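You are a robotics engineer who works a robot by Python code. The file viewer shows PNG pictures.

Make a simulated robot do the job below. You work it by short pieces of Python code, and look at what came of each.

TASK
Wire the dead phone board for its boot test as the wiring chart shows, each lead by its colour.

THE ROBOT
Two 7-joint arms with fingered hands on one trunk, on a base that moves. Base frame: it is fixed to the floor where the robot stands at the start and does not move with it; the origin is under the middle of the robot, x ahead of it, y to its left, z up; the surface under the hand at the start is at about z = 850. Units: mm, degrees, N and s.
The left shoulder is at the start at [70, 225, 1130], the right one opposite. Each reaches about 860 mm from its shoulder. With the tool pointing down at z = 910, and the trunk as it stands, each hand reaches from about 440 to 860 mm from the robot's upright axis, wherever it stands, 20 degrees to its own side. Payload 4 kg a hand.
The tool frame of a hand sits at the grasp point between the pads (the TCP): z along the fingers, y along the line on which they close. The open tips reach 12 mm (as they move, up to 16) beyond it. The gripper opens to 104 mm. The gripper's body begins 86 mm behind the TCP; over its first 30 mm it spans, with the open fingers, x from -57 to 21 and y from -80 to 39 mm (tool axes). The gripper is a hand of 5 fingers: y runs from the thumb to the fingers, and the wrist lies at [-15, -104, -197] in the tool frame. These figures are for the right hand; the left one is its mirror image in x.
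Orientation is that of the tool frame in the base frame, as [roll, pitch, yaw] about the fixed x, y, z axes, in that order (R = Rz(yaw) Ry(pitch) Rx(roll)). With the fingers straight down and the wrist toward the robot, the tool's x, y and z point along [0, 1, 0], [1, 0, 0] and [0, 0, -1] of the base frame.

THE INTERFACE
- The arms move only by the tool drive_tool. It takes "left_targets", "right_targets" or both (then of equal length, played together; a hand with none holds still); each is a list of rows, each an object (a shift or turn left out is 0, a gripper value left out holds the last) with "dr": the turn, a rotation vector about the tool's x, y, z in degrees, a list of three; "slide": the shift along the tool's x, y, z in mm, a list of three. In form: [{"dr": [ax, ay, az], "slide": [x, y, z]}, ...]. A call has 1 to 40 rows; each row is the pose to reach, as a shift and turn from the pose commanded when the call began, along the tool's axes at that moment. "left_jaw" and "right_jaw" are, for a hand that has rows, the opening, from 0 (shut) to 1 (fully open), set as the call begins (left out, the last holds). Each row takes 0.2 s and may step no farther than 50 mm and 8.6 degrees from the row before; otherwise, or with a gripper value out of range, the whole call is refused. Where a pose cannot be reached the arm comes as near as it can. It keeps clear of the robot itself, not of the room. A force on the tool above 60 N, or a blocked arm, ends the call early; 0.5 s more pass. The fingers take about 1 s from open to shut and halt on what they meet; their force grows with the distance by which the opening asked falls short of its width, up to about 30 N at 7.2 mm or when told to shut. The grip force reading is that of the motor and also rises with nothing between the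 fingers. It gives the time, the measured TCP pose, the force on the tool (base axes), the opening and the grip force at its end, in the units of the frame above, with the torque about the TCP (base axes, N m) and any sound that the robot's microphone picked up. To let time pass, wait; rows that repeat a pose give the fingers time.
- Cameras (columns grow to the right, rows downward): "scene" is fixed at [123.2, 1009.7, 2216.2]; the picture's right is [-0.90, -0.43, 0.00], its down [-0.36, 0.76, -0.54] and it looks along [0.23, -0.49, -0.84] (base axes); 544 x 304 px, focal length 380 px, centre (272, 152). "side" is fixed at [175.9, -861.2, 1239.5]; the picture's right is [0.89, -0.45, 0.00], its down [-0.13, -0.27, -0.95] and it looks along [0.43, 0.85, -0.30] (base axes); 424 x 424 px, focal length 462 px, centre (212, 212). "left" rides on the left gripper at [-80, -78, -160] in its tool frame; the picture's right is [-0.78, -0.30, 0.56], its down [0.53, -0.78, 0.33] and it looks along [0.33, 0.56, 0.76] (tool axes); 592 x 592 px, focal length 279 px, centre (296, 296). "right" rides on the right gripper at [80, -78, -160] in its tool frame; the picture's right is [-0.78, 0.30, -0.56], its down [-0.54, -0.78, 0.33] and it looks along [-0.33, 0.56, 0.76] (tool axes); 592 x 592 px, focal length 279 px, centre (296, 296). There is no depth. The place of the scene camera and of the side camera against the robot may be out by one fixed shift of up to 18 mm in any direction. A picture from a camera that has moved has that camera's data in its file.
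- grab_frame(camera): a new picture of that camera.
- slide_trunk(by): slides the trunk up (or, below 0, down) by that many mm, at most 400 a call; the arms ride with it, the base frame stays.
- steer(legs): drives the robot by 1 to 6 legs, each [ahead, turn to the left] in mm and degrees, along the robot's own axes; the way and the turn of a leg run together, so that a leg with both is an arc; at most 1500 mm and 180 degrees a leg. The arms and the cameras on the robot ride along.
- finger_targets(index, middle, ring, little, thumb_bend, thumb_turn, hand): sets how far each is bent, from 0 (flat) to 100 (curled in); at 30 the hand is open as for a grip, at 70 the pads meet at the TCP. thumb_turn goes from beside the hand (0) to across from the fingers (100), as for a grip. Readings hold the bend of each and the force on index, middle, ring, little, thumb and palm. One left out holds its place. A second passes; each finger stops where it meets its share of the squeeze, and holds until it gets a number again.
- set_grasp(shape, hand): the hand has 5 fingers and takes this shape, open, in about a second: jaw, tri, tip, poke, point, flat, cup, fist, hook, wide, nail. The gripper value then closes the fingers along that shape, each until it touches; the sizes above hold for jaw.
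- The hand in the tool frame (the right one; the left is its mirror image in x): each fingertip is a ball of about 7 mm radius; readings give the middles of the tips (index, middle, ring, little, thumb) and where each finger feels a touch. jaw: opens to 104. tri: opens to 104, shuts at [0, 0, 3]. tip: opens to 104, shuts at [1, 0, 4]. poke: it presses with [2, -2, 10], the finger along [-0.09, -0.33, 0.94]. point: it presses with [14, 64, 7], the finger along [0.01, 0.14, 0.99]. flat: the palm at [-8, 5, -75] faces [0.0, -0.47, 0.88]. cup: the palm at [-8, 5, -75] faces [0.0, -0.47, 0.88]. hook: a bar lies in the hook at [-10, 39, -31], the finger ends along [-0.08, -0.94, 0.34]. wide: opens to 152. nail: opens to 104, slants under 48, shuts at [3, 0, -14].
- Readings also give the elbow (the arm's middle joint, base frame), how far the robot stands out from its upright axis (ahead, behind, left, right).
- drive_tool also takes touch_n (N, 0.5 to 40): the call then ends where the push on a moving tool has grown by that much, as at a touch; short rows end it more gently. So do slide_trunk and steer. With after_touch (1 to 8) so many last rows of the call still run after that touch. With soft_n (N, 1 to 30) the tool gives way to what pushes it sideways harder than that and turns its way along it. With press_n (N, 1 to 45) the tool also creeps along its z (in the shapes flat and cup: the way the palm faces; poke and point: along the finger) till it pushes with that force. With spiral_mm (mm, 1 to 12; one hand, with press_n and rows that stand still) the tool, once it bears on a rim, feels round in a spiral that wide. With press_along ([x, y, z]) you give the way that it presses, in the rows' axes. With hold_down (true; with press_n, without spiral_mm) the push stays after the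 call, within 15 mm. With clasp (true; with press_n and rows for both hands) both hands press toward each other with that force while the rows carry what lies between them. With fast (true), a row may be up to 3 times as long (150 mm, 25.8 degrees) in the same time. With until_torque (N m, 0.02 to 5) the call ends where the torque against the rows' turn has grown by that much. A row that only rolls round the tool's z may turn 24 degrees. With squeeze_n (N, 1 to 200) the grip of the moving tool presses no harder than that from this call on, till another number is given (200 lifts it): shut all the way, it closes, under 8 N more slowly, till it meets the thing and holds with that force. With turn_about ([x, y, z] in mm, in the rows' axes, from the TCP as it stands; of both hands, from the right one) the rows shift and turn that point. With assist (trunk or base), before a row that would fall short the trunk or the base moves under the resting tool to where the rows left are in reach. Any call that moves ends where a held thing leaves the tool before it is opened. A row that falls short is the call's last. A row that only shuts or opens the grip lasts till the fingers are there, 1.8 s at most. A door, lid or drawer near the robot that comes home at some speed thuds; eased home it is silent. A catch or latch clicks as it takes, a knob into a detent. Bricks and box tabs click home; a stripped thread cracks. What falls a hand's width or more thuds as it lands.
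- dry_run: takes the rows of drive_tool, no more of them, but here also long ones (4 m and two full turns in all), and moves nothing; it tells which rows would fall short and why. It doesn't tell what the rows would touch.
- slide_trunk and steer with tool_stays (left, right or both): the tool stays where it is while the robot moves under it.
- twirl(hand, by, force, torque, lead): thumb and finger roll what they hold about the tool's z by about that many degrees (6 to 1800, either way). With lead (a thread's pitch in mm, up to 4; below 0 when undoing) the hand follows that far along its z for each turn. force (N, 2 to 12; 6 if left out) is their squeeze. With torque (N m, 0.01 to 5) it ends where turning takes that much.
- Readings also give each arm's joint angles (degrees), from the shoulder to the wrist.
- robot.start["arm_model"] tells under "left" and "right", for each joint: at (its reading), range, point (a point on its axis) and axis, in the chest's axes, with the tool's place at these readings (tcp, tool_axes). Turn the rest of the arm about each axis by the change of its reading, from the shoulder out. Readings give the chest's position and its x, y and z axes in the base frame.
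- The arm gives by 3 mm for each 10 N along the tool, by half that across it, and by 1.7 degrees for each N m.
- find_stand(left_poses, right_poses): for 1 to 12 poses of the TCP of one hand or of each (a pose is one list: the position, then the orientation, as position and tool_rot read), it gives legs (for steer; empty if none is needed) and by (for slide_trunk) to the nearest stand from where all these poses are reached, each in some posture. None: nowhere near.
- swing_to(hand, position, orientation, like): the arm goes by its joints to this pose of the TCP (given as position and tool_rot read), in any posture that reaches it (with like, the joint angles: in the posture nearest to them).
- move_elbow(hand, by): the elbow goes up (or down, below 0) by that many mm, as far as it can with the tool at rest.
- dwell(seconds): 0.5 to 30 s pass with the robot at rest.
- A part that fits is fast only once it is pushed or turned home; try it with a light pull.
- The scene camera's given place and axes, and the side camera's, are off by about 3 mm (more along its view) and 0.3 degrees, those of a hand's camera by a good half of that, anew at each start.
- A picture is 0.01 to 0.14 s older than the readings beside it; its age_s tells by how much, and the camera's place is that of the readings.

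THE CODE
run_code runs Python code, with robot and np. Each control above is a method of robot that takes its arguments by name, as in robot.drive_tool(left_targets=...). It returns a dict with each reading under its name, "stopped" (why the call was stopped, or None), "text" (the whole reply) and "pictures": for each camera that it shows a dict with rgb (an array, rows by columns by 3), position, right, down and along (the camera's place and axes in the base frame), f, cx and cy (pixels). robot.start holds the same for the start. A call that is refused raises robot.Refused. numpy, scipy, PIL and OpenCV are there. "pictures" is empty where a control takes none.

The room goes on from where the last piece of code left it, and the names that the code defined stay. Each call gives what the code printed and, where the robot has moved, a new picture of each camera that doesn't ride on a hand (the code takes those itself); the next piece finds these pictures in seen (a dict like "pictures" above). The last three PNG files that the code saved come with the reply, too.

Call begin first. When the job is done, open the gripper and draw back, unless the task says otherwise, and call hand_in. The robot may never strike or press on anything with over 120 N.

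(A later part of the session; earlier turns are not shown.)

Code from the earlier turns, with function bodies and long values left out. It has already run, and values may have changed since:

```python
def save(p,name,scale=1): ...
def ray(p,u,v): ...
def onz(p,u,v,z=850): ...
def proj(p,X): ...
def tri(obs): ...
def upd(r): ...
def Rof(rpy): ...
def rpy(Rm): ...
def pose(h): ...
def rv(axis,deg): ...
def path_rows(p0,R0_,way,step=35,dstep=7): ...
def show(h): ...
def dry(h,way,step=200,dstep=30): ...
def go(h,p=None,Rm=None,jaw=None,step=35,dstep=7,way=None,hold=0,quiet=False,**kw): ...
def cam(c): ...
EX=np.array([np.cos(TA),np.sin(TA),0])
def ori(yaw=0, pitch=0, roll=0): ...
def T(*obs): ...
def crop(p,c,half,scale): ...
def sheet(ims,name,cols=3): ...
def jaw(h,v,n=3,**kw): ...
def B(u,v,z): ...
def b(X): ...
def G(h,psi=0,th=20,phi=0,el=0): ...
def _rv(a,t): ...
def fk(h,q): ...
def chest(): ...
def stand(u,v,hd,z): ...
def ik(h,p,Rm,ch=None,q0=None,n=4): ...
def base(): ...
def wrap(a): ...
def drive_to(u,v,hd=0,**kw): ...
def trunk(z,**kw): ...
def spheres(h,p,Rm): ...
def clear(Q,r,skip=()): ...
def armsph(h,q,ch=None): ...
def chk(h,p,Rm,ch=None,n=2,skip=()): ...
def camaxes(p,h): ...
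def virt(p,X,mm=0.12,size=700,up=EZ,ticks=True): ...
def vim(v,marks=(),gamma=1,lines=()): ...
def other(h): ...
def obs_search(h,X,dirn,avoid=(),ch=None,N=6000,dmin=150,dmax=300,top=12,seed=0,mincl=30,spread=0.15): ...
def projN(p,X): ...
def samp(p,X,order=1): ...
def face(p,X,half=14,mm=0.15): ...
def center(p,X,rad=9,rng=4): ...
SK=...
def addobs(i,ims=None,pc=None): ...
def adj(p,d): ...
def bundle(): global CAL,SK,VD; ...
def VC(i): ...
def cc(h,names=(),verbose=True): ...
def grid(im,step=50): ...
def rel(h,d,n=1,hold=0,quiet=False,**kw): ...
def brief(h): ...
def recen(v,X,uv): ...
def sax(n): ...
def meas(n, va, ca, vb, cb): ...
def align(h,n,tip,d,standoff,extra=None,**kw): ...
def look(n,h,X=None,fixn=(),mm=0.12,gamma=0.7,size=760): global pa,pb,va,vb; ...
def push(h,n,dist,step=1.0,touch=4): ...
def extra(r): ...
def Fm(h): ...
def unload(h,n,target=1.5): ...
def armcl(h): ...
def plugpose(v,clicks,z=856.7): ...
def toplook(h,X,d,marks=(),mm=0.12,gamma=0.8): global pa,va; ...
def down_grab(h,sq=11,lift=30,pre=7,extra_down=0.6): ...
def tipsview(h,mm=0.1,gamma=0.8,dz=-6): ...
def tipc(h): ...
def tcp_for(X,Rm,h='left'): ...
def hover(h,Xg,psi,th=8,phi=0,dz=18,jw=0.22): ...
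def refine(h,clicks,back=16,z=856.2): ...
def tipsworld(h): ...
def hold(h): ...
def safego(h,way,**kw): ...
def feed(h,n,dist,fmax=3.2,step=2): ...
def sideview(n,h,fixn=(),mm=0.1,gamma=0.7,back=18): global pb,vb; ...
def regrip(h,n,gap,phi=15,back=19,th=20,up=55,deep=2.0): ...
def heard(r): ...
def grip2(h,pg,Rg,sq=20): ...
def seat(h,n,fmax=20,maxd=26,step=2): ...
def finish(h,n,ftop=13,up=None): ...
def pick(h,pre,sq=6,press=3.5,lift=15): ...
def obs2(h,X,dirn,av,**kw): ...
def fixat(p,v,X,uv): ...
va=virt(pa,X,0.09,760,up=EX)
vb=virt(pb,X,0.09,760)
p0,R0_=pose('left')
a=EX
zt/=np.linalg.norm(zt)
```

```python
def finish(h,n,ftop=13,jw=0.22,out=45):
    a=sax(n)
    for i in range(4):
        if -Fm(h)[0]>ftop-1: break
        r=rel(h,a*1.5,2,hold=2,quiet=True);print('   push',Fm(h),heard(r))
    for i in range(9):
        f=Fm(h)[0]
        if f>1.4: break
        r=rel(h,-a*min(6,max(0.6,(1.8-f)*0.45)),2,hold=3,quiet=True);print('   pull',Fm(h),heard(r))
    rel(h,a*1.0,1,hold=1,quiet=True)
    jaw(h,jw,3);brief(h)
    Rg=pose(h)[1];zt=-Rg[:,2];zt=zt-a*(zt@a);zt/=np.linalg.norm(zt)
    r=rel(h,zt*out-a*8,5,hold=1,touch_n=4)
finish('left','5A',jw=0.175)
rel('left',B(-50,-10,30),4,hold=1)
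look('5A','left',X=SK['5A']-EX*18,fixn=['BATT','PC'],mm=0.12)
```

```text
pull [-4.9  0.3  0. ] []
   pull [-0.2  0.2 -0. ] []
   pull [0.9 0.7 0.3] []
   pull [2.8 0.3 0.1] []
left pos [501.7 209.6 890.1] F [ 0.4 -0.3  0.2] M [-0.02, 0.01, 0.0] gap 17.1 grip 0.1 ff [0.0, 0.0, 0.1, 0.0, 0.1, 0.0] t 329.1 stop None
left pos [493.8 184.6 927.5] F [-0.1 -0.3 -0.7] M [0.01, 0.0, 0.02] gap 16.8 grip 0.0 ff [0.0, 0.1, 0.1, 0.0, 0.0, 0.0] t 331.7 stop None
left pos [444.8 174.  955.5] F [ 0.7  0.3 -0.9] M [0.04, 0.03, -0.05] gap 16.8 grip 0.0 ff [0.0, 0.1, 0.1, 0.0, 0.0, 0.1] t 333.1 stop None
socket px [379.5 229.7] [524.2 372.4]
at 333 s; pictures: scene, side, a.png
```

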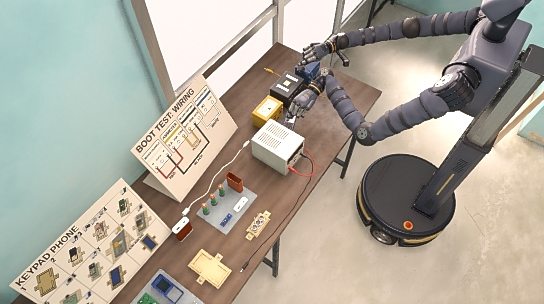

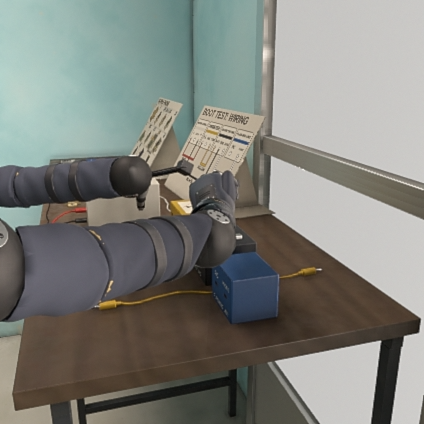

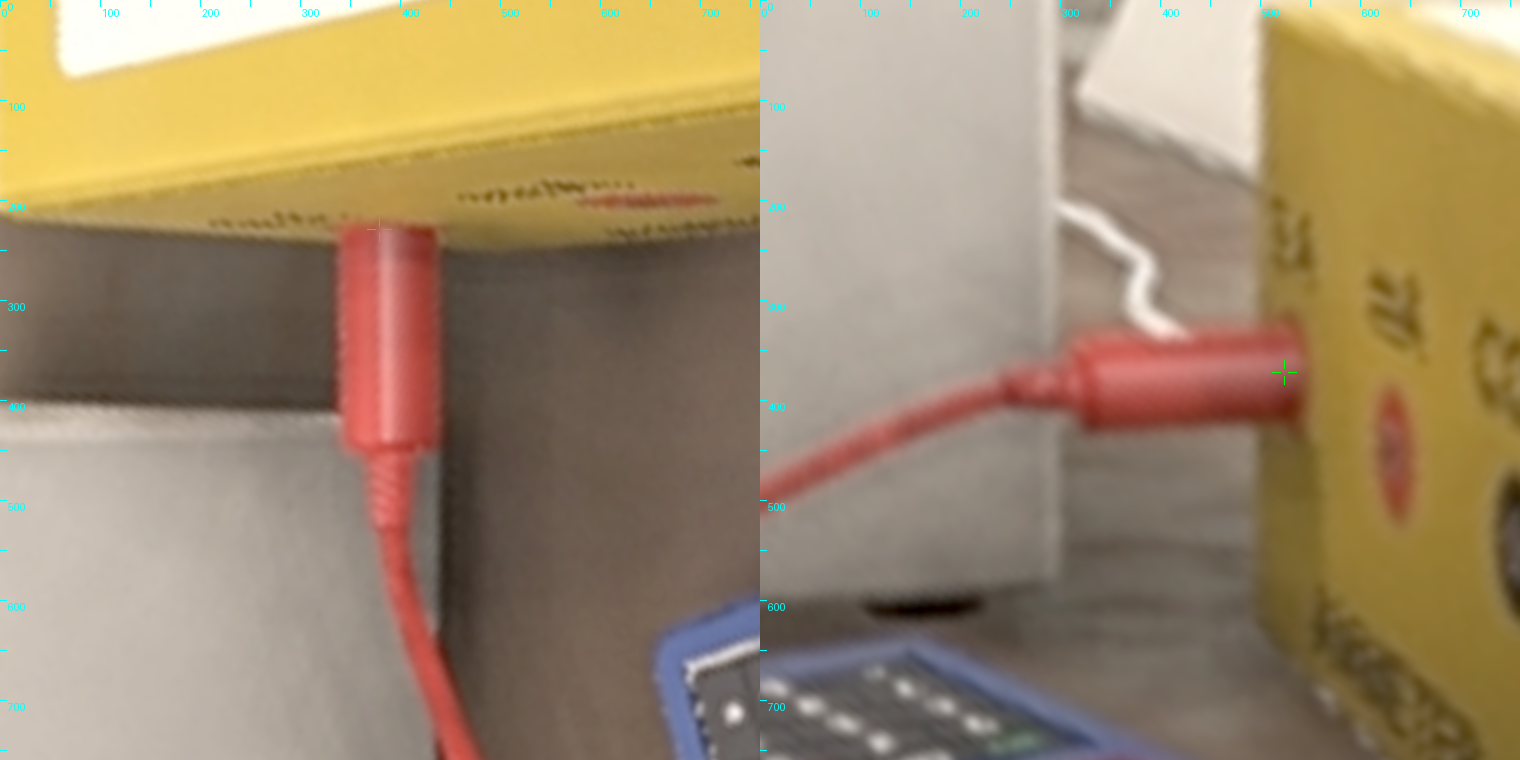

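```python
p,Rm=pose('right')
safego('right',[(p+B(-20,-70,60),Rm),(B(380,-560,1080),ori(0,35))])
safego('left',[(B(400,140,1040),G('left',-20,10,-15)),(B(370,40,1040),G('left',-90,8,0))])
upd(robot.set_grasp(shape='nail',hand='left'));jaw('left',0.24,3)
Xg=B(348,-99.6,856.2);psi=-177
safego('left',[(B(350,-60,1000),G('left',-140,8,0)),(tcp_for(Xg+[0,0,70],G('left',psi,8,-1.5)),G('left',psi,8,-1.5))])
hover('left',Xg,psi,th=8,phi=-1.5,dz=22,jw=0.24)
sheet([toplook('left',Xg,-EX)],'a.png')
```

```text
right pos [280.5, -613.8, 1079.0] rot [145.0, 0.0, 80.0] F [0.3, 0.0, 0.4] gap 29.0 grip 0.0 ff [0.0, 0.0, 0.0, 0.0, 0.0, 0.0] q [21.7, 86.0, -39.2, 136.1, 0.5, -49.0, 86.8] elb [-163.7, -776.2, 1237.7] t 336.9 stop None
   err [-0.8  1.7 -1. ] 0.4
   armcl (388.9, 'table', 4)
left pos [370.2, -21.8, 1041.6] rot [-179.9, 7.9, 80.5] F [0.0, 1.1, 0.3] gap 16.8 grip 0.1 ff [0.0, 0.0, 0.1, 0.0, 0.0, 0.1] q [22.5, 35.4, -1.8, 123.1, 40.3, -99.6, 26.2] elb [93.7, 163.8, 1023.0] t 340.5 stop None
   err [-1.3  0.5  1.6] 0.2
   armcl (160.1, 'table', 0)
left pos [325.6, -157.2, 911.7] rot [178.7, 8.0, -7.1] F [0.8, 1.4, -0.6] gap 26.0 grip 0.1 ff [0.0, 0.1, 0.1, 0.0, 0.0, 0.0] q [31.3, 26.9, -26.1, 92.0, 74.4, -93.9, -51.7] elb [125.6, 107.2, 1015.1] t 346.8 stop None
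   err [-1.6 -0.5  0.3] 0.4
   armcl (127.6, 'table', 0)
left pos [ 350.2 -100.   862.6] F [ 0.6 -0.6  0.3] M [0.0, 0.0, 0.05] gap 26.0 grip 0.1 ff [0.0, 0.0, 0.0, 0.0, 0.1, 0.1] t 348.3 stop None
at 348 s; pictures: scene, side, a.png
```

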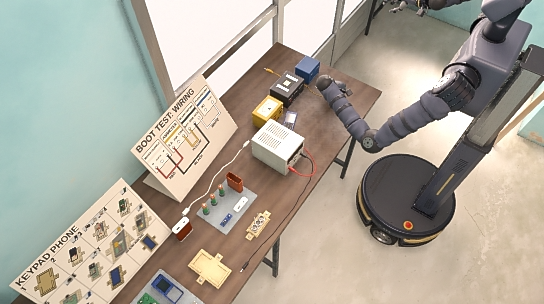

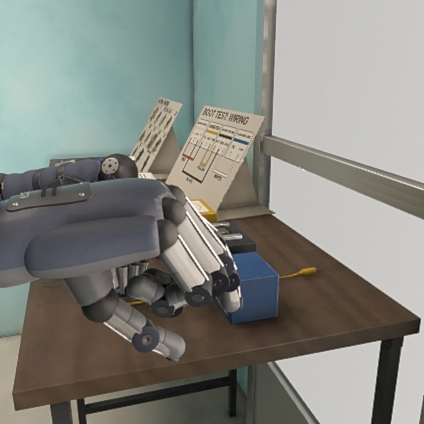

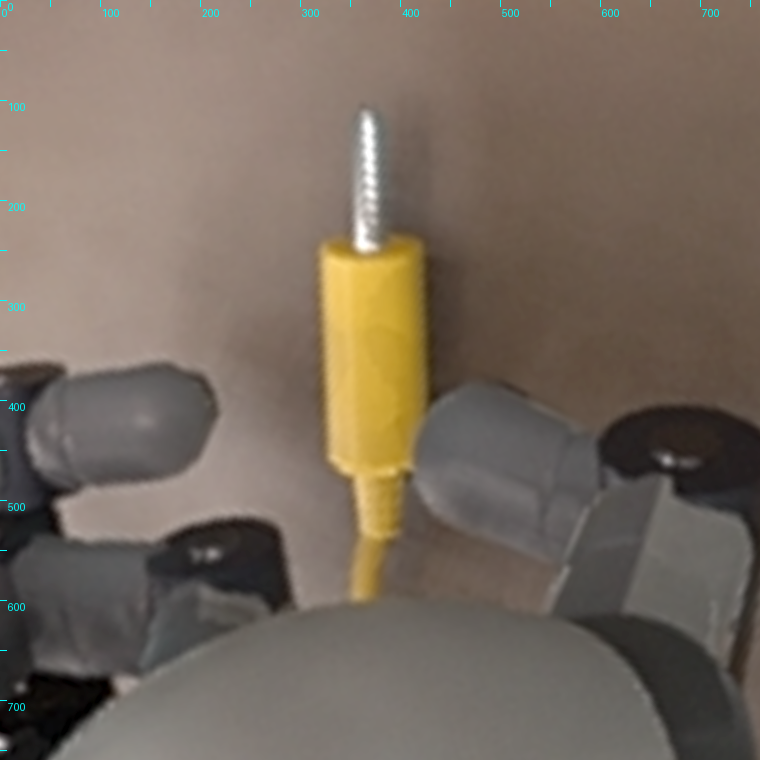

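```python
Xg,d=refine('left',[(367,107),(372,247),(379,462)],back=16)
pick('left',11)
jaw('left',0.0,4,squeeze_n=10);upd(robot.dwell(seconds=1.5));hold('left')
sheet([toplook('left',Xg+[0,0,15],d)],'a.png')
```

```text
pts [[315.5, -101.2, 856.2], [331.9, -100.6, 856.2], [358.5, -99.7, 856.2]] psi -178.0
corr [-1.6 -0.3  0. ]
left pos [ 346.9 -100.3  845. ] F [-0.7  0.5  2.1] M [0.03, -0.03, -0.01] gap 25.8 grip 0.0 ff [0.0, 0.0, 0.0, 0.1, 1.5, 0.1] t 352.5 stop stopped in row 11 (left hand): the force on the tool changed by as much as was asked; the commanded pose now lies on the row's line, as far along as the tool got
   touch [None, None, None, None, [1.5, -23.1, -7.9]]
left pos [ 347.1 -100.2  844.8] F [-0.9  0.   4.5] M [0.1, -0.02, 0.03] gap 25.8 grip 0.1 ff [0.1, 0.0, 0.0, 0.0, 4.6, 0.1] t 353.3 stop None
   touch [None, None, None, None, [1.6, -22.8, -7.5]]
left pos [348.6 -99.7 842.2] F [-0.5  0.2  3.1] M [-0.02, 0.0, 0.02] gap 7.2 grip 6.0 ff [5.8, 0.0, 0.0, 0.0, 7.3, 0.0] t 355.5 stop None
   gap 7.2 grip 6.0 ff 5.8 7.3 [-3.6, 9.1, -13.8] [-3.6, -12.8, -15.6] [[-3.5, 5.0, -13.0], None, None, None, [-2.3, -7.9, -13.4]]
left pos [347.7 -99.3 858.5] F [ 0.1  0.  -0.4] M [0.03, 0.01, 0.01] gap 6.7 grip 5.5 ff [5.1, 0.1, 0.0, 0.0, 5.4, 0.0] t 356.4 stop None
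   gap 6.7 grip 5.5 ff 5.1 5.4 [-3.6, 9.1, -13.8] [-3.4, -13.9, -15.6] [[-2.9, 3.5, -12.3], None, None, None, [-2.4, -6.9, -14.6]]
   gap 6.0 grip 9.9 ff 8.1 8.3 [-5.9, 6.9, -13.9] [-2.6, -12.8, -16.1] [[-5.1, 4.1, -13.0], None, None, None, [-3.0, -7.0, -14.0]]
at 359 s; pictures: scene, side, a.png
```

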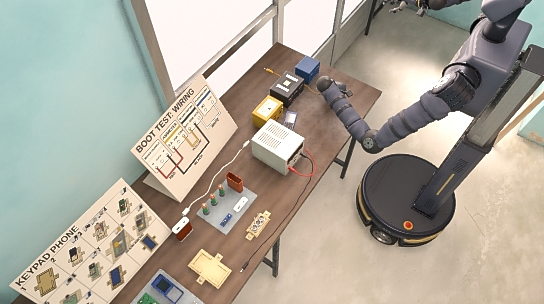

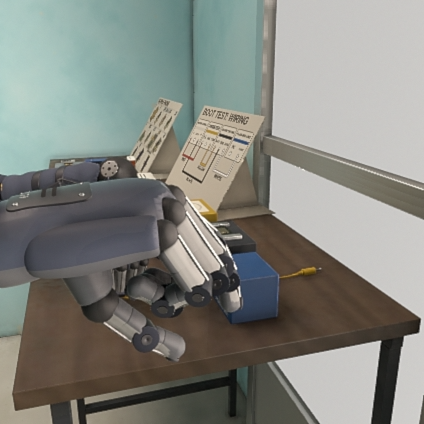

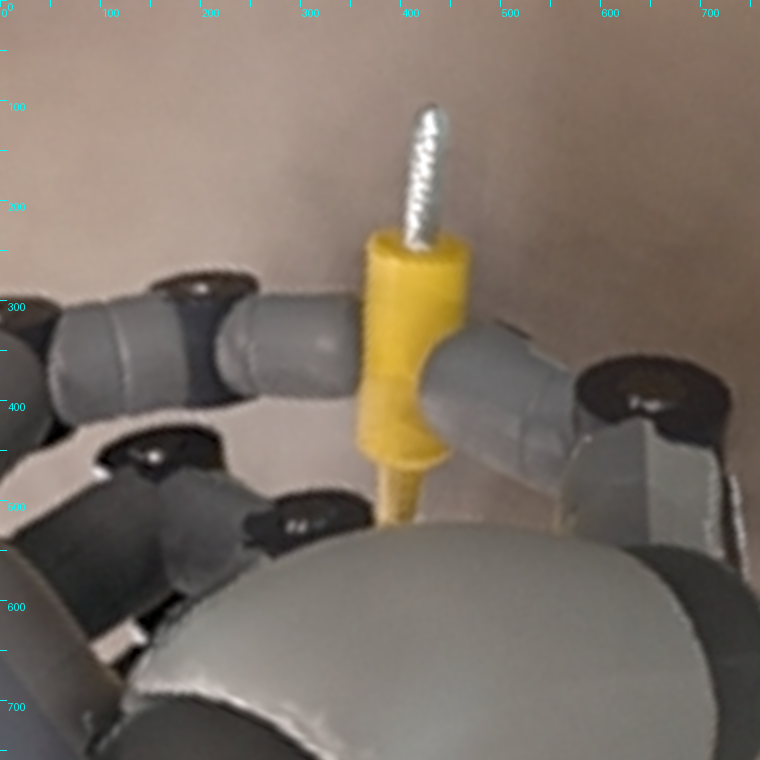

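```python
ims=[toplook('left',Xg+[0,0,15],d)]
safego('right',[(B(120,-640,1000),ori(-20,35))]);hold('left')
upd(robot.dwell(seconds=2));hold('left')
ims+=[toplook('left',Xg+[0,0,15],d)];sheet(ims,'a.png')
```

```text
right hand would fall short: row 1, 2 (row 1: joint 4 at its end (1 is at the shoulder); short by 80.0 mm and 5.0 degrees; the last pose is in reach with the trunk moved by 50.0 mm; with assist the robot looks for a place from which the rows are in reach)
right fingertips at the last pose, as now bent (base frame): [[29.0, -661.0, 1009.0], [-19.0, -644.0, 1036.0], [-33.0, -654.0, 1041.0], [-43.0, -661.0, 1046.0], [-4.0, -642.0, 984.0]]
Traceback (most recent call last):
  File "code75", line 3, in <module>
    safego('right',[(B(120,-640,1000),ori(-20,35))]);hold('left')
    ~~~~~~^^^^^^^^^^^^^^^^^^^^^^^^^^^^^^^^^^^^^^^^^^
  File "code48", line 5, in safego
    if not t.startswith('every row'): print(t);raise RuntimeError('short')
                                               ^^^^^^^^^^^^^^^^^^^^^^^^^^^
RuntimeError: short
at 359 s; pictures: scene, side
```

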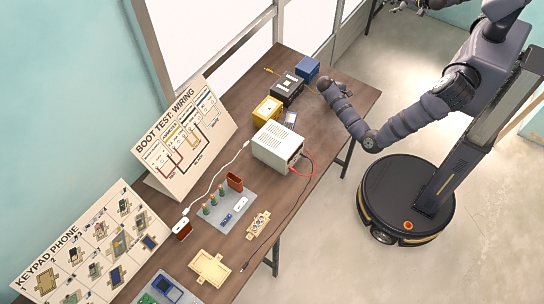

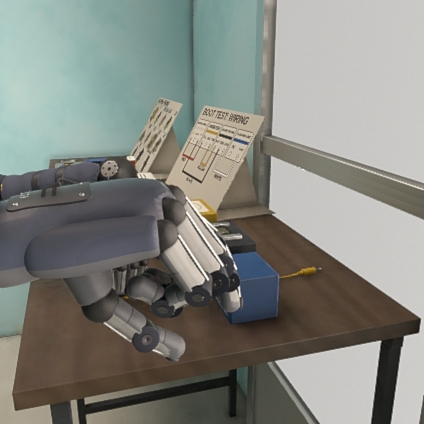

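```python
safego('right',[(B(230,-580,780),ori(0,20))]);hold('left')
upd(robot.dwell(seconds=2));hold('left')
ims+=[toplook('left',Xg+[0,0,15],d)];sheet(ims,'a.png')
```

```text
right pos [131.2, -609.5, 779.6] rot [159.8, -0.1, 80.2] F [-0.1, 0.5, -0.2] gap 29.0 grip 0.0 ff [0.0, 0.0, 0.0, 0.0, 0.0, 0.0] q [-7.2, 72.6, -57.7, 114.6, -49.4, -45.5, 118.4] elb [-192.8, -752.1, 1149.7] t 361.2 stop None
   err [ 1.1  0.7 -0.4] 0.3
   armcl (302.6, 'table', 4)
   gap 5.8 grip 10.5 ff 7.9 8.3 [-5.9, 6.9, -13.9] [-3.7, -12.6, -15.4] [[-4.8, 3.4, -12.8], None, None, None, [-4.2, -7.7, -13.5]]
   gap 5.8 grip 9.8 ff 8.0 8.4 [-5.9, 6.9, -13.9] [-3.7, -12.6, -15.4] [[-5.3, 4.4, -12.9], None, None, None, [-4.7, -8.4, -14.4]]
at 363 s; pictures: scene, side, a.png
```

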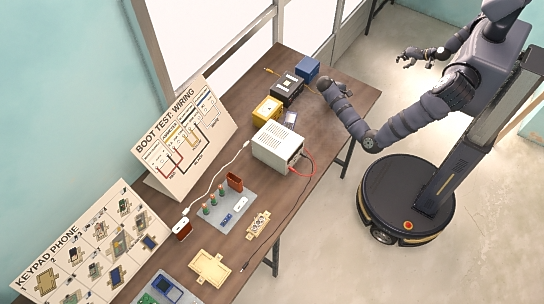

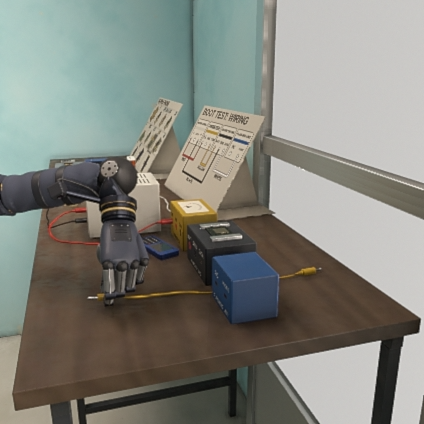

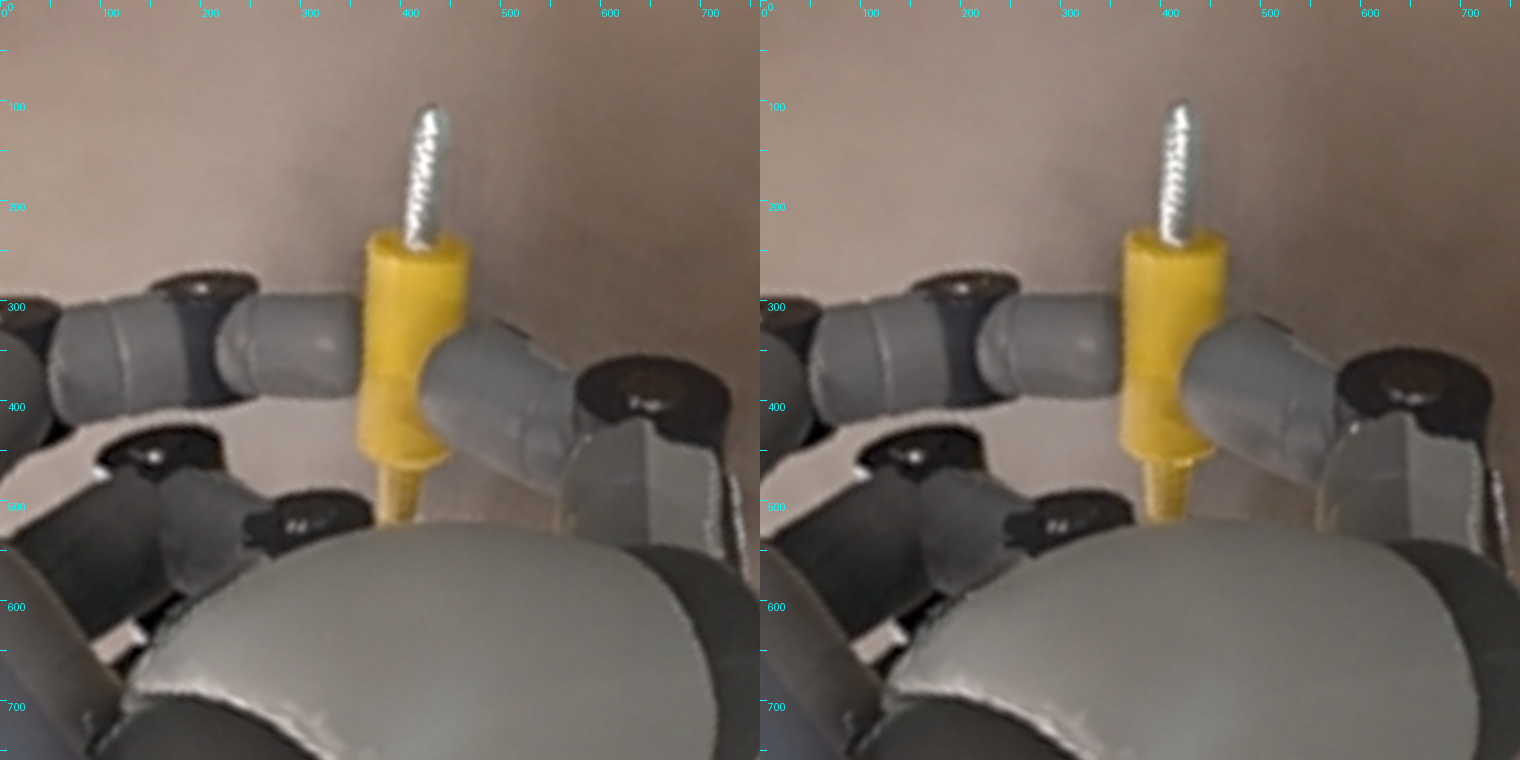

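```python
Rg=pose('left')[1]
safego('left',[(B(335,-102,910),Rg),(B(290,-105,980),G('left',185,8,0))],step=10,dstep=4,touch_n=3);hold('left')
trunk(1430,touch_n=3);hold('left');brief('left')
save(cam('side'),'d.png',2);save(cam('left'),'l.png',1.5)
```

```text
left pos [268.3, -151.8, 978.5] rot [179.7, 8.0, -4.7] F [0.1, 0.1, -0.6] gap 5.8 grip 9.7 ff [7.9, 0.0, 0.0, 0.0, 8.1, 0.0] q [29.1, 31.5, -23.0, 111.2, 78.3, -98.3, -34.9] elb [119.2, 134.4, 1022.9] t 369.2 stop None
   err [-0.1  0.1 -1.5] 0.3
   armcl (141.6, 'table', 0)
   gap 5.8 grip 9.7 ff 7.9 8.1 [-5.9, 6.9, -13.9] [-3.7, -12.6, -15.4] [[-5.7, 4.5, -12.6], None, None, None, [-4.5, -8.2, -14.4]]
trunk [-130.2 -238.2    0.  1427.7] None
   gap 5.8 grip 10.4 ff 9.3 9.4 [-3.8, 7.8, -14.1] [-3.6, -12.8, -15.5] [[-2.7, 4.3, -12.1], None, None, None, [-2.7, -7.3, -13.6]]
left pos [ 288.7 -104.9 1145.4] F [-1.3  0.3  0.4] M [0.02, 0.02, 0.0] gap 5.8 grip 10.4 ff [9.3, 0.0, 0.0, 0.0, 9.4, 0.0] t 380.1 stop None
at 380 s; pictures: scene, side, d.png, l.png
```

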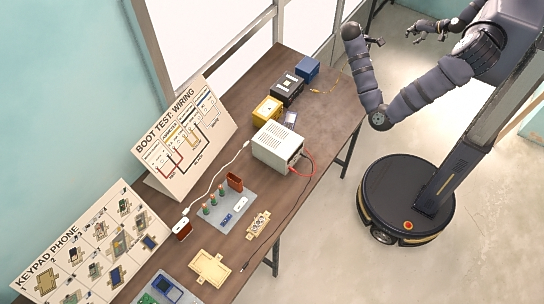

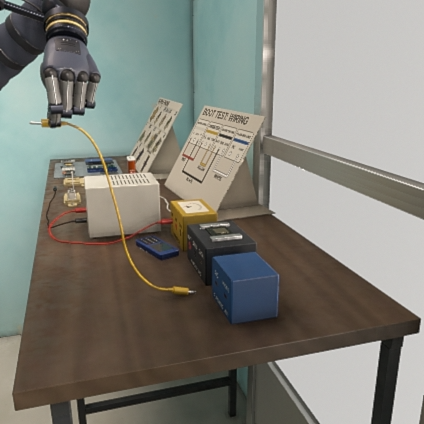

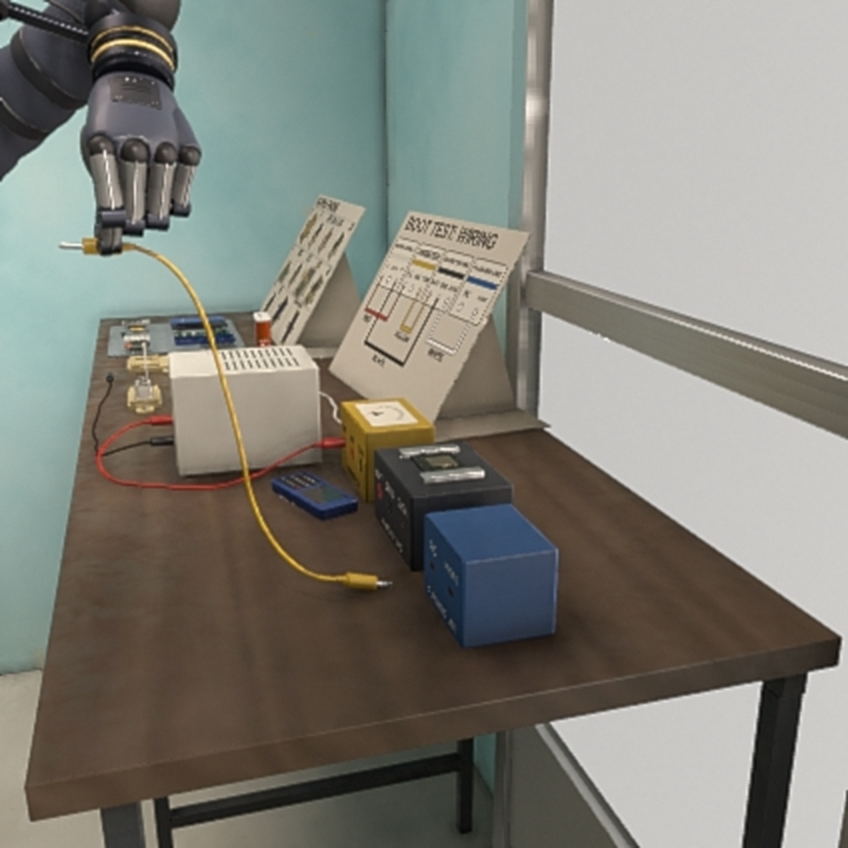

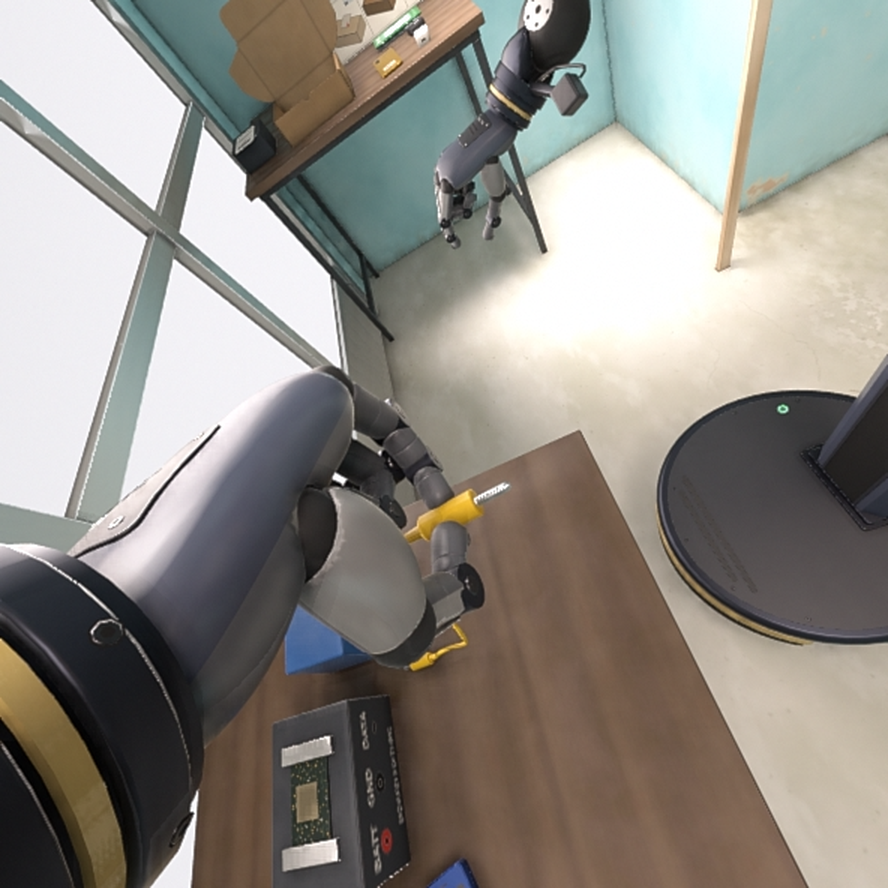

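```python
safego('left',[(B(330,-160,1200),G('left',200,8,-10)),(B(365,-190,1232),G('left',225,8,-15))],step=8,dstep=3);hold('left')
save(cam('side'),'d1.png',1.5)
safego('left',[(B(370,-150,1215),G('left',245,8,-15)),(B(375,-60,1150),G('left',270,8,-10))],step=8,dstep=3);hold('left')
trunk(1300,tool_stays='left')
save(cam('side'),'d.png',1.5)
```

```text
left pos [329.8, -247.7, 1233.3] rot [164.6, 7.7, 33.6] F [0.0, -0.7, 0.3] gap 5.8 grip 9.8 ff [9.6, 0.0, 0.0, 0.1, 9.4, 0.0] q [32.1, 19.6, -21.5, 120.4, 50.1, -85.3, 4.0] elb [134.4, 68.1, 1174.2] t 384.7 stop None
   err [1.6 0.5 1.3] 0.4
   armcl (255.7, 'supply', 0)
   gap 5.8 grip 9.8 ff 9.6 9.4 [-3.8, 7.8, -14.1] [-3.6, -12.8, -15.5] [[-3.2, 3.8, -11.4], None, None, None, [-2.6, -7.3, -13.3]]
left pos [358.1, -120.8, 1147.9] rot [169.9, 7.7, 79.2] F [0.6, 0.6, 0.2] gap 5.8 grip 10.1 ff [9.6, 0.0, 0.1, 0.0, 9.3, 0.0] q [12.4, 22.6, -14.5, 128.0, 15.0, -85.7, 29.3] elb [41.1, 102.5, 1135.2] t 389.9 stop None
   err [-1.6  0.9 -2.1] 0.3
   armcl (272.2, 'table', 0)
   gap 5.8 grip 10.1 ff 9.6 9.3 [-3.8, 7.8, -14.1] [-3.6, -12.8, -15.5] [[-3.2, 3.9, -11.2], None, None, None, [-3.3, -7.7, -14.2]]
trunk [-130.1 -239.5    0.  1299.5] None
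at 392 s; pictures: scene, side, d1.png, d.png
```

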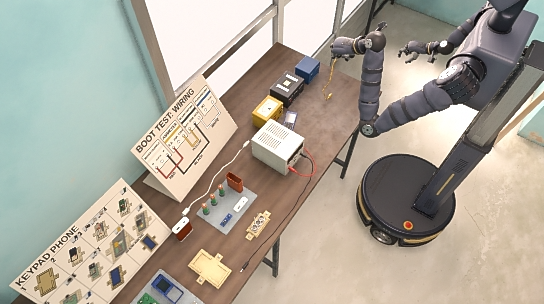

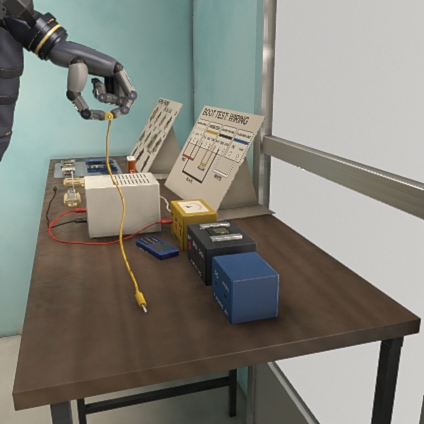

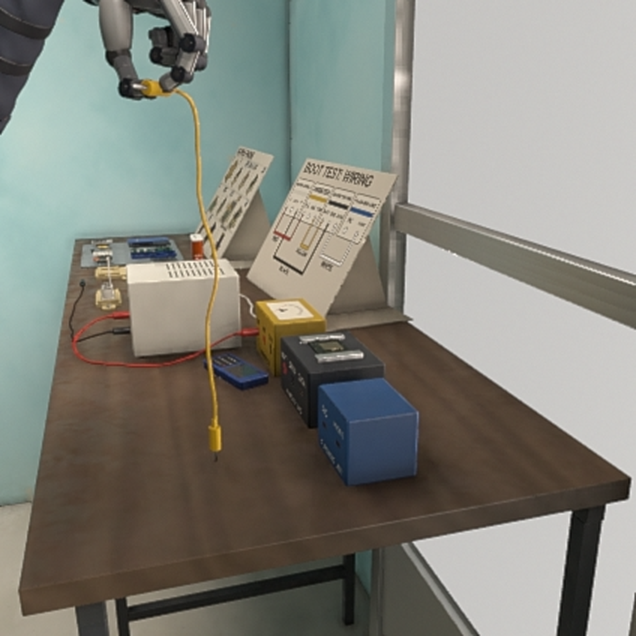

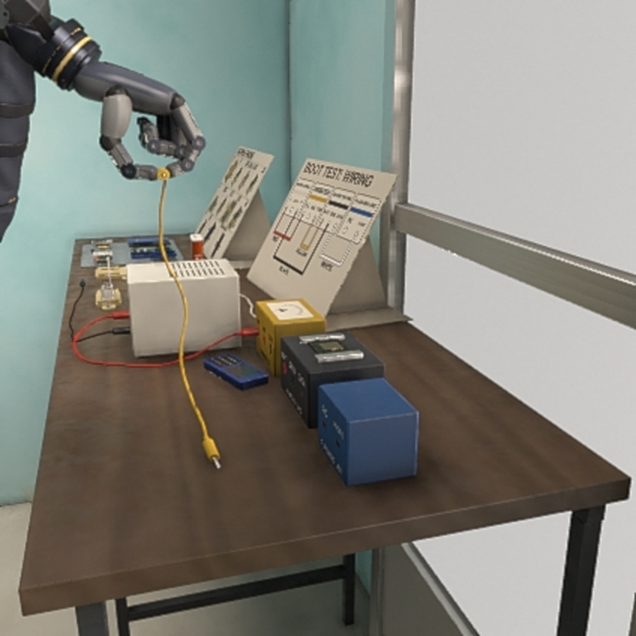

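```python
Rf=G('left',0,8,17)
pf=tcp_for(SK['COM']-EX*(31+50),Rf,'left')
safego('left',[(B(395,30,1060),G('left',300,8,0)),(B(425,100,950),G('left',335,8,10))],step=8,dstep=3);hold('left')
safego('left',[(pf,Rf)],step=6,dstep=3,hold=1);hold('left')
av=[(pf,Rf),(pf+EX*60,Rf),(B(505,126,890),G('left',0,20,15)),(B(490,126,950),G('left',0,20,15))]
oo=obs_search('right',B(495,126,889),B(-0.3,-1,0.25),av,N=8000,top=20)
save(cam('side'),'d.png',1.5);save(cam('left'),'l.png',1.5)
```

```text
left pos [437.3, 26.7, 950.9] rot [-170.1, 8.0, 146.6] F [-0.1, 0.2, 0.2] gap 5.7 grip 10.1 ff [7.9, 0.0, 0.1, 0.1, 7.7, 0.0] q [23.2, 15.9, -2.7, 98.8, -5.6, -103.4, 64.8] elb [92.2, 60.4, 1019.9] t 399.8 stop None
   err [ 1.6 -1.   0.9] 0.3
   armcl (141.8, 'table', 0)
   gap 5.7 grip 10.1 ff 7.9 7.7 [-5.2, 7.8, -14.9] [-3.6, -13.3, -14.9] [[-4.8, 4.4, -13.4], None, None, None, [-3.9, -7.8, -13.3]]
left pos [456.1, 46.3, 874.6] rot [-162.7, 7.9, 172.8] F [0.0, 0.3, -0.1] gap 5.7 grip 10.2 ff [8.0, 0.0, 0.0, 0.0, 7.5, 0.0] q [25.7, 13.0, 0.3, 80.7, -8.0, -98.3, 86.9] elb [107.9, 43.1, 1018.8] t 402.8 stop None
   err [-0.7 -0.2  0.3] 0.3
   armcl (135.1, 'table', 1)
   gap 5.7 grip 10.2 ff 8.0 7.5 [-5.2, 7.8, -14.9] [-3.6, -13.3, -14.9] [[-4.9, 4.3, -12.7], None, None, None, [-3.7, -8.0, -13.7]]
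at 403 s; pictures: scene, side, d.png, l.png
```

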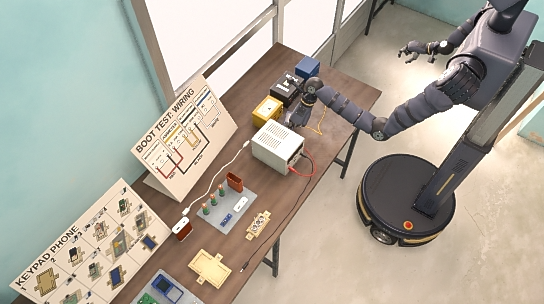

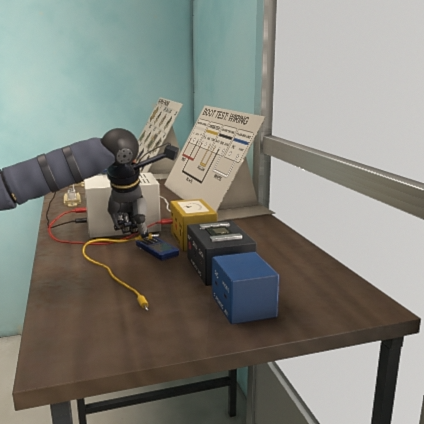

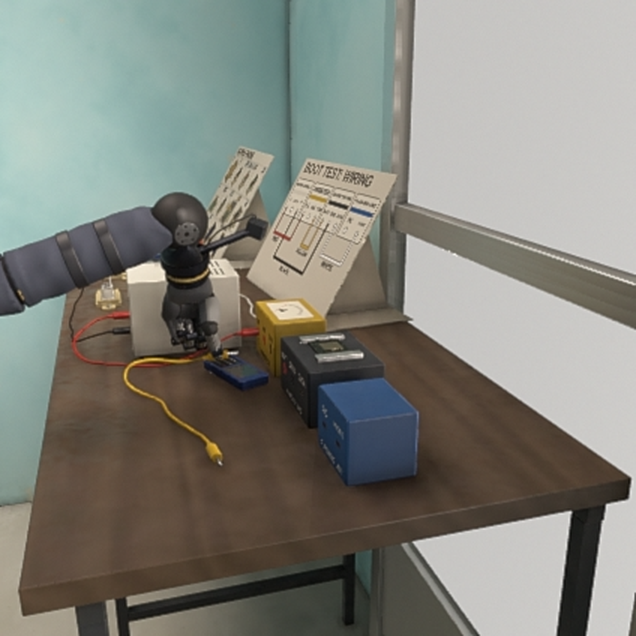

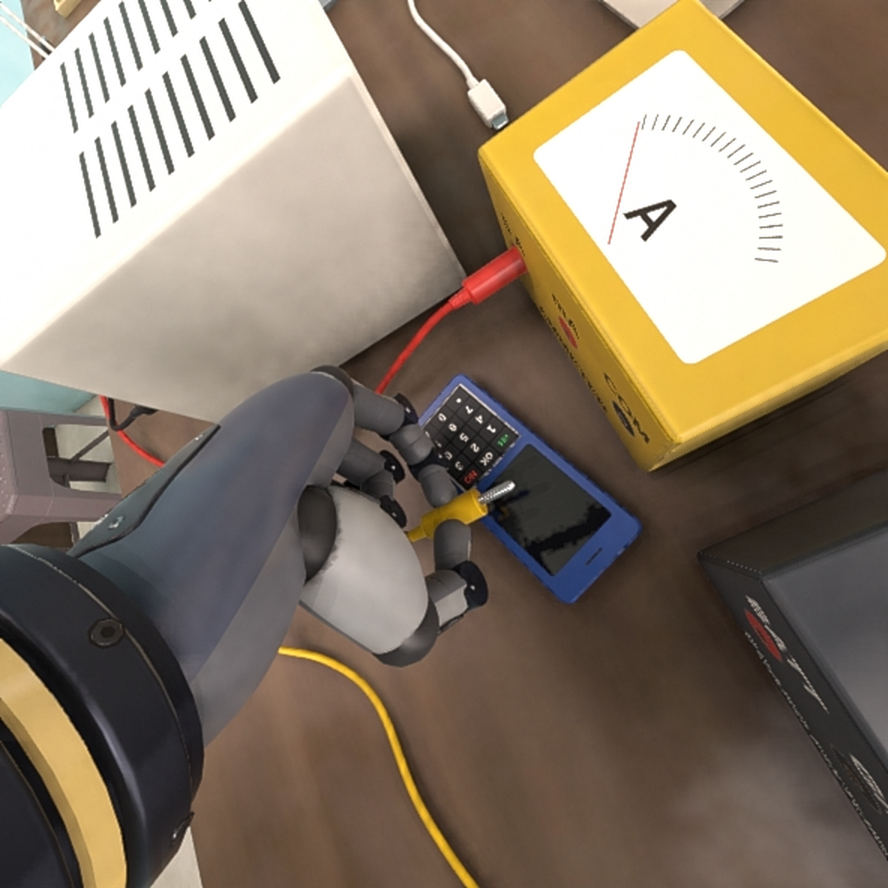

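```python
oo=obs_search('right',B(495,126,889),B(-0.3,-1,0.28),av,N=9000,top=40,dmin=220,dmax=360,mincl=25)
```

```text
338 tcp [572.8 -78.4 973.2] rpy [132.   29.6 141.8] {'q': array([ 57.,  -1., -75.,  38.,  -2.,  22.,  26.]), 'err': 0.0, 'margin': 22, 'elb': array([ 220., -437., 1126.]), 'wr': array([ 457., -262., 1028.])} cl 25 77.3 cam [ 408.5 -183.7  976.3] [-184.9 -117.4]
340 tcp [580.4 -97.2 975. ] rpy [138.2  28.  137.2] {'q': array([ 58.,   3., -75.,  48., -14.,   7.,  41.]), 'err': 0.0, 'margin': 26, 'elb': array([ 221., -460., 1126.]), 'wr': array([ 446., -259., 1051.])} cl 30 102.5 cam [ 404.6 -179.   997. ] [-203.2 -157.7]
350 tcp [ 519.6  -10.9 1001.8] rpy [119.4  16.6 140.4] {'q': array([ 55.,  -5., -78.,  41.,  23.,  28.,  14.]), 'err': 0.1, 'margin': 18, 'elb': array([ 209., -415., 1113.]), 'wr': array([ 419., -210., 1012.])} cl 41 82.2 cam [ 361.9 -125.1  989. ] [-202.    36.1]
at 403 s; pictures: none, as the robot has not moved
```

```python
p,Rm=oo[0];p=p+B(-10,15,8);OBS_COM=(p,Rm)
safego('right',[(B(300,-520,1000),ori(10,30)),(p+B(-30,-90,50),Rm),(p,Rm)])
look('COM','left',X=SK['COM']-EX*50,fixn=['BATT','PC','mA'],mm=0.15)
```

```text
right pos [544.0, -152.4, 978.8] rot [131.9, 29.4, 142.0] F [0.1, -0.4, 0.8] gap 29.0 grip 0.2 ff [0.0, 0.0, 0.1, 0.1, 0.1, 0.0] q [53.1, -2.9, -64.0, 41.5, -24.3, 20.2, 38.3] elb [136.8, -459.3, 1108.4] t 408.3 stop None
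   err [-0.3  3.9 -2.4] 0.3
   armcl (81.8, 'flash', 4)
socket px [379.5  35.2] [690.7 355.7]
at 408 s; pictures: scene, side, a.png
```

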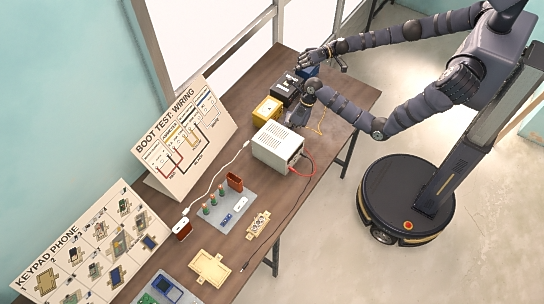

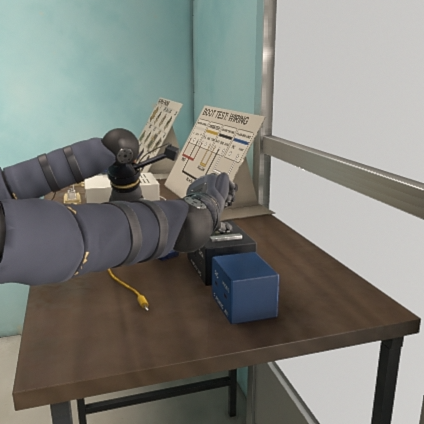

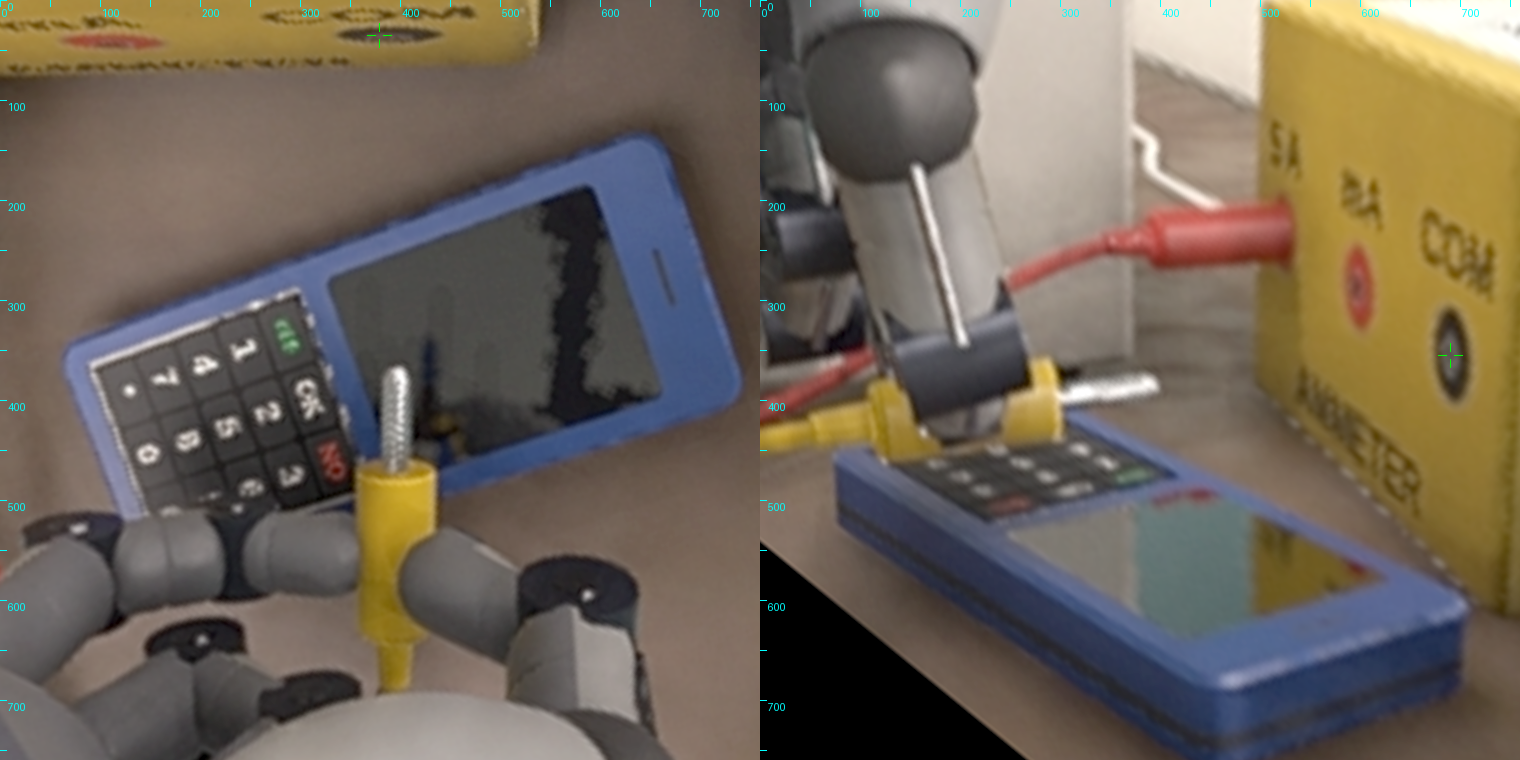

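```python
tip,d=meas('COM',va,[(390,35),(397,366),(397,470),(395,685)],vb,[(691,355.5),(400,383),(293,397),(52,428)])
align('left','COM',tip,d,44)
look('COM','left',X=SK['COM']-EX*46,fixn=['BATT','PC','mA'],mm=0.14)
```

```text
tip-socket [-47.61, -1.15, -0.33] res [[0.9, -2.7], [-2.8, -0.5]] heading -0.8 elev 3.3
left pos [444.4 123.3 875.5] F [-0.2 -0.3 -0.4] M [0.01, 0.01, -0.02] gap 5.7 grip 10.4 ff [7.9, 0.1, 0.1, 0.0, 7.5, 0.0] t 409.2 stop None
socket px [379.5  39.6] [685.5 354.7]
at 409 s; pictures: scene, side, a.png
```

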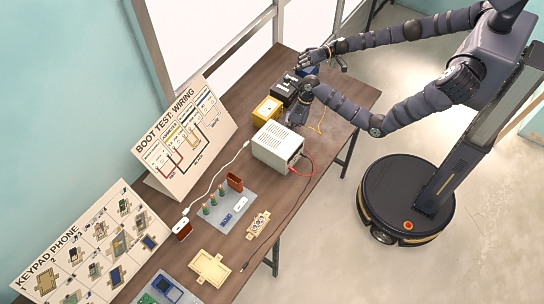

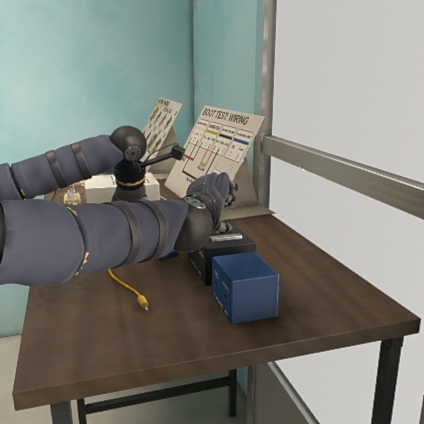

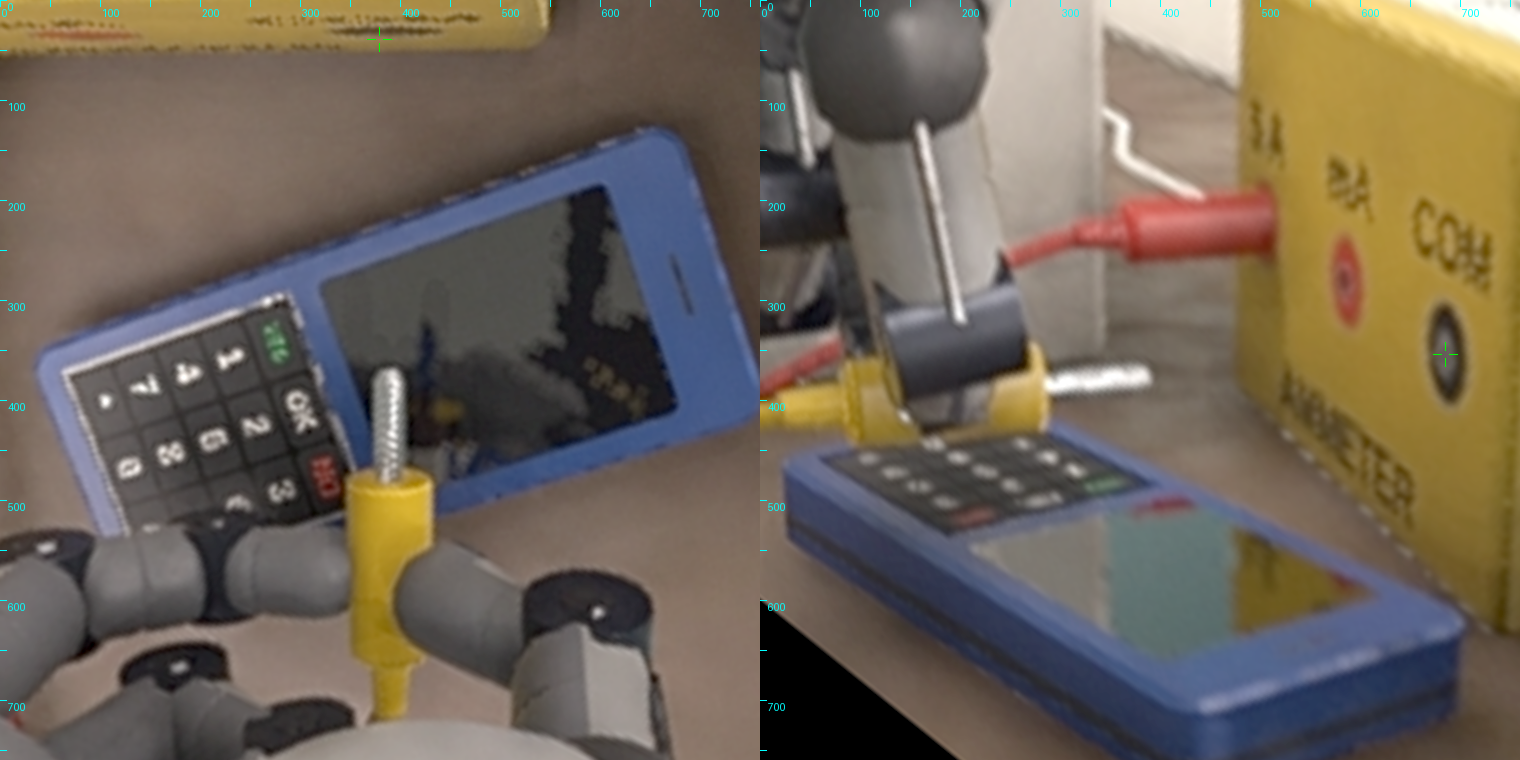

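```python
tip,d=meas('COM',va,[(386,32),(388,367),(391,482),(390,710)],vb,[(686,354.5),(393,375),(280,386),(20,411)])
rel('left',SK['COM']-EX*4-tip,9,hold=1,touch_n=3)
FX=['BATT','PC','mA']
i1=sideview('COM','left',FX)
feed('left','COM',12,fmax=3.0);hold('left')
sheet([i1,sideview('COM','left',FX)],'a.png')
```

```text
tip-socket [-44.71, -0.57, 0.81] res [[1.1, -3.0], [-3.1, -0.8]] heading 0.2 elev 0.9
left pos [485.6 123.1 875.9] F [-0.5 -0.4 -0.1] M [-0.02, 0.0, 0.02] gap 5.7 grip 10.0 ff [8.0, 0.0, 0.0, 0.0, 7.4, 0.0] t 411.7 stop None
   [ 1.   0.5 -1.4] F [-0.2 -0.2 -0.3] ff [8.0, 0.0, 0.1, 0.1, 7.4, 0.0] 5.7 
   [ 4.1  1.  -1.1] F [-0.3  0.   0.3] ff [8.0, 0.1, 0.0, 0.0, 7.5, 0.0] 5.7 
   [ 6.2 -0.2 -0.2] F [ 0.1 -0.  -0.1] ff [8.2, 0.0, 0.0, 0.1, 7.5, 0.0] 5.7 
   [ 7.1  0.3 -0.6] F [-0.5 -0.2  0.1] ff [8.3, 0.0, 0.0, 0.0, 7.7, 0.0] 5.7 
   [ 8.5 -0.1 -1.3] F [-2.1 -0.   0.1] ff [8.3, 0.0, 0.0, 0.1, 7.9, 0.1] 5.7 
   [10.5  0.8 -0.9] F [-3.3 -0.2  0. ] ff [8.4, 0.0, 0.0, 0.0, 7.8, 0.1] 5.7 
   gap 5.7 grip 9.8 ff 8.4 7.8 [-5.2, 7.8, -14.9] [-3.6, -13.3, -14.9] [[-3.6, 3.9, -11.9], None, None, None, [-3.7, -8.0, -13.3]]
at 418 s; pictures: scene, side, a.png
```

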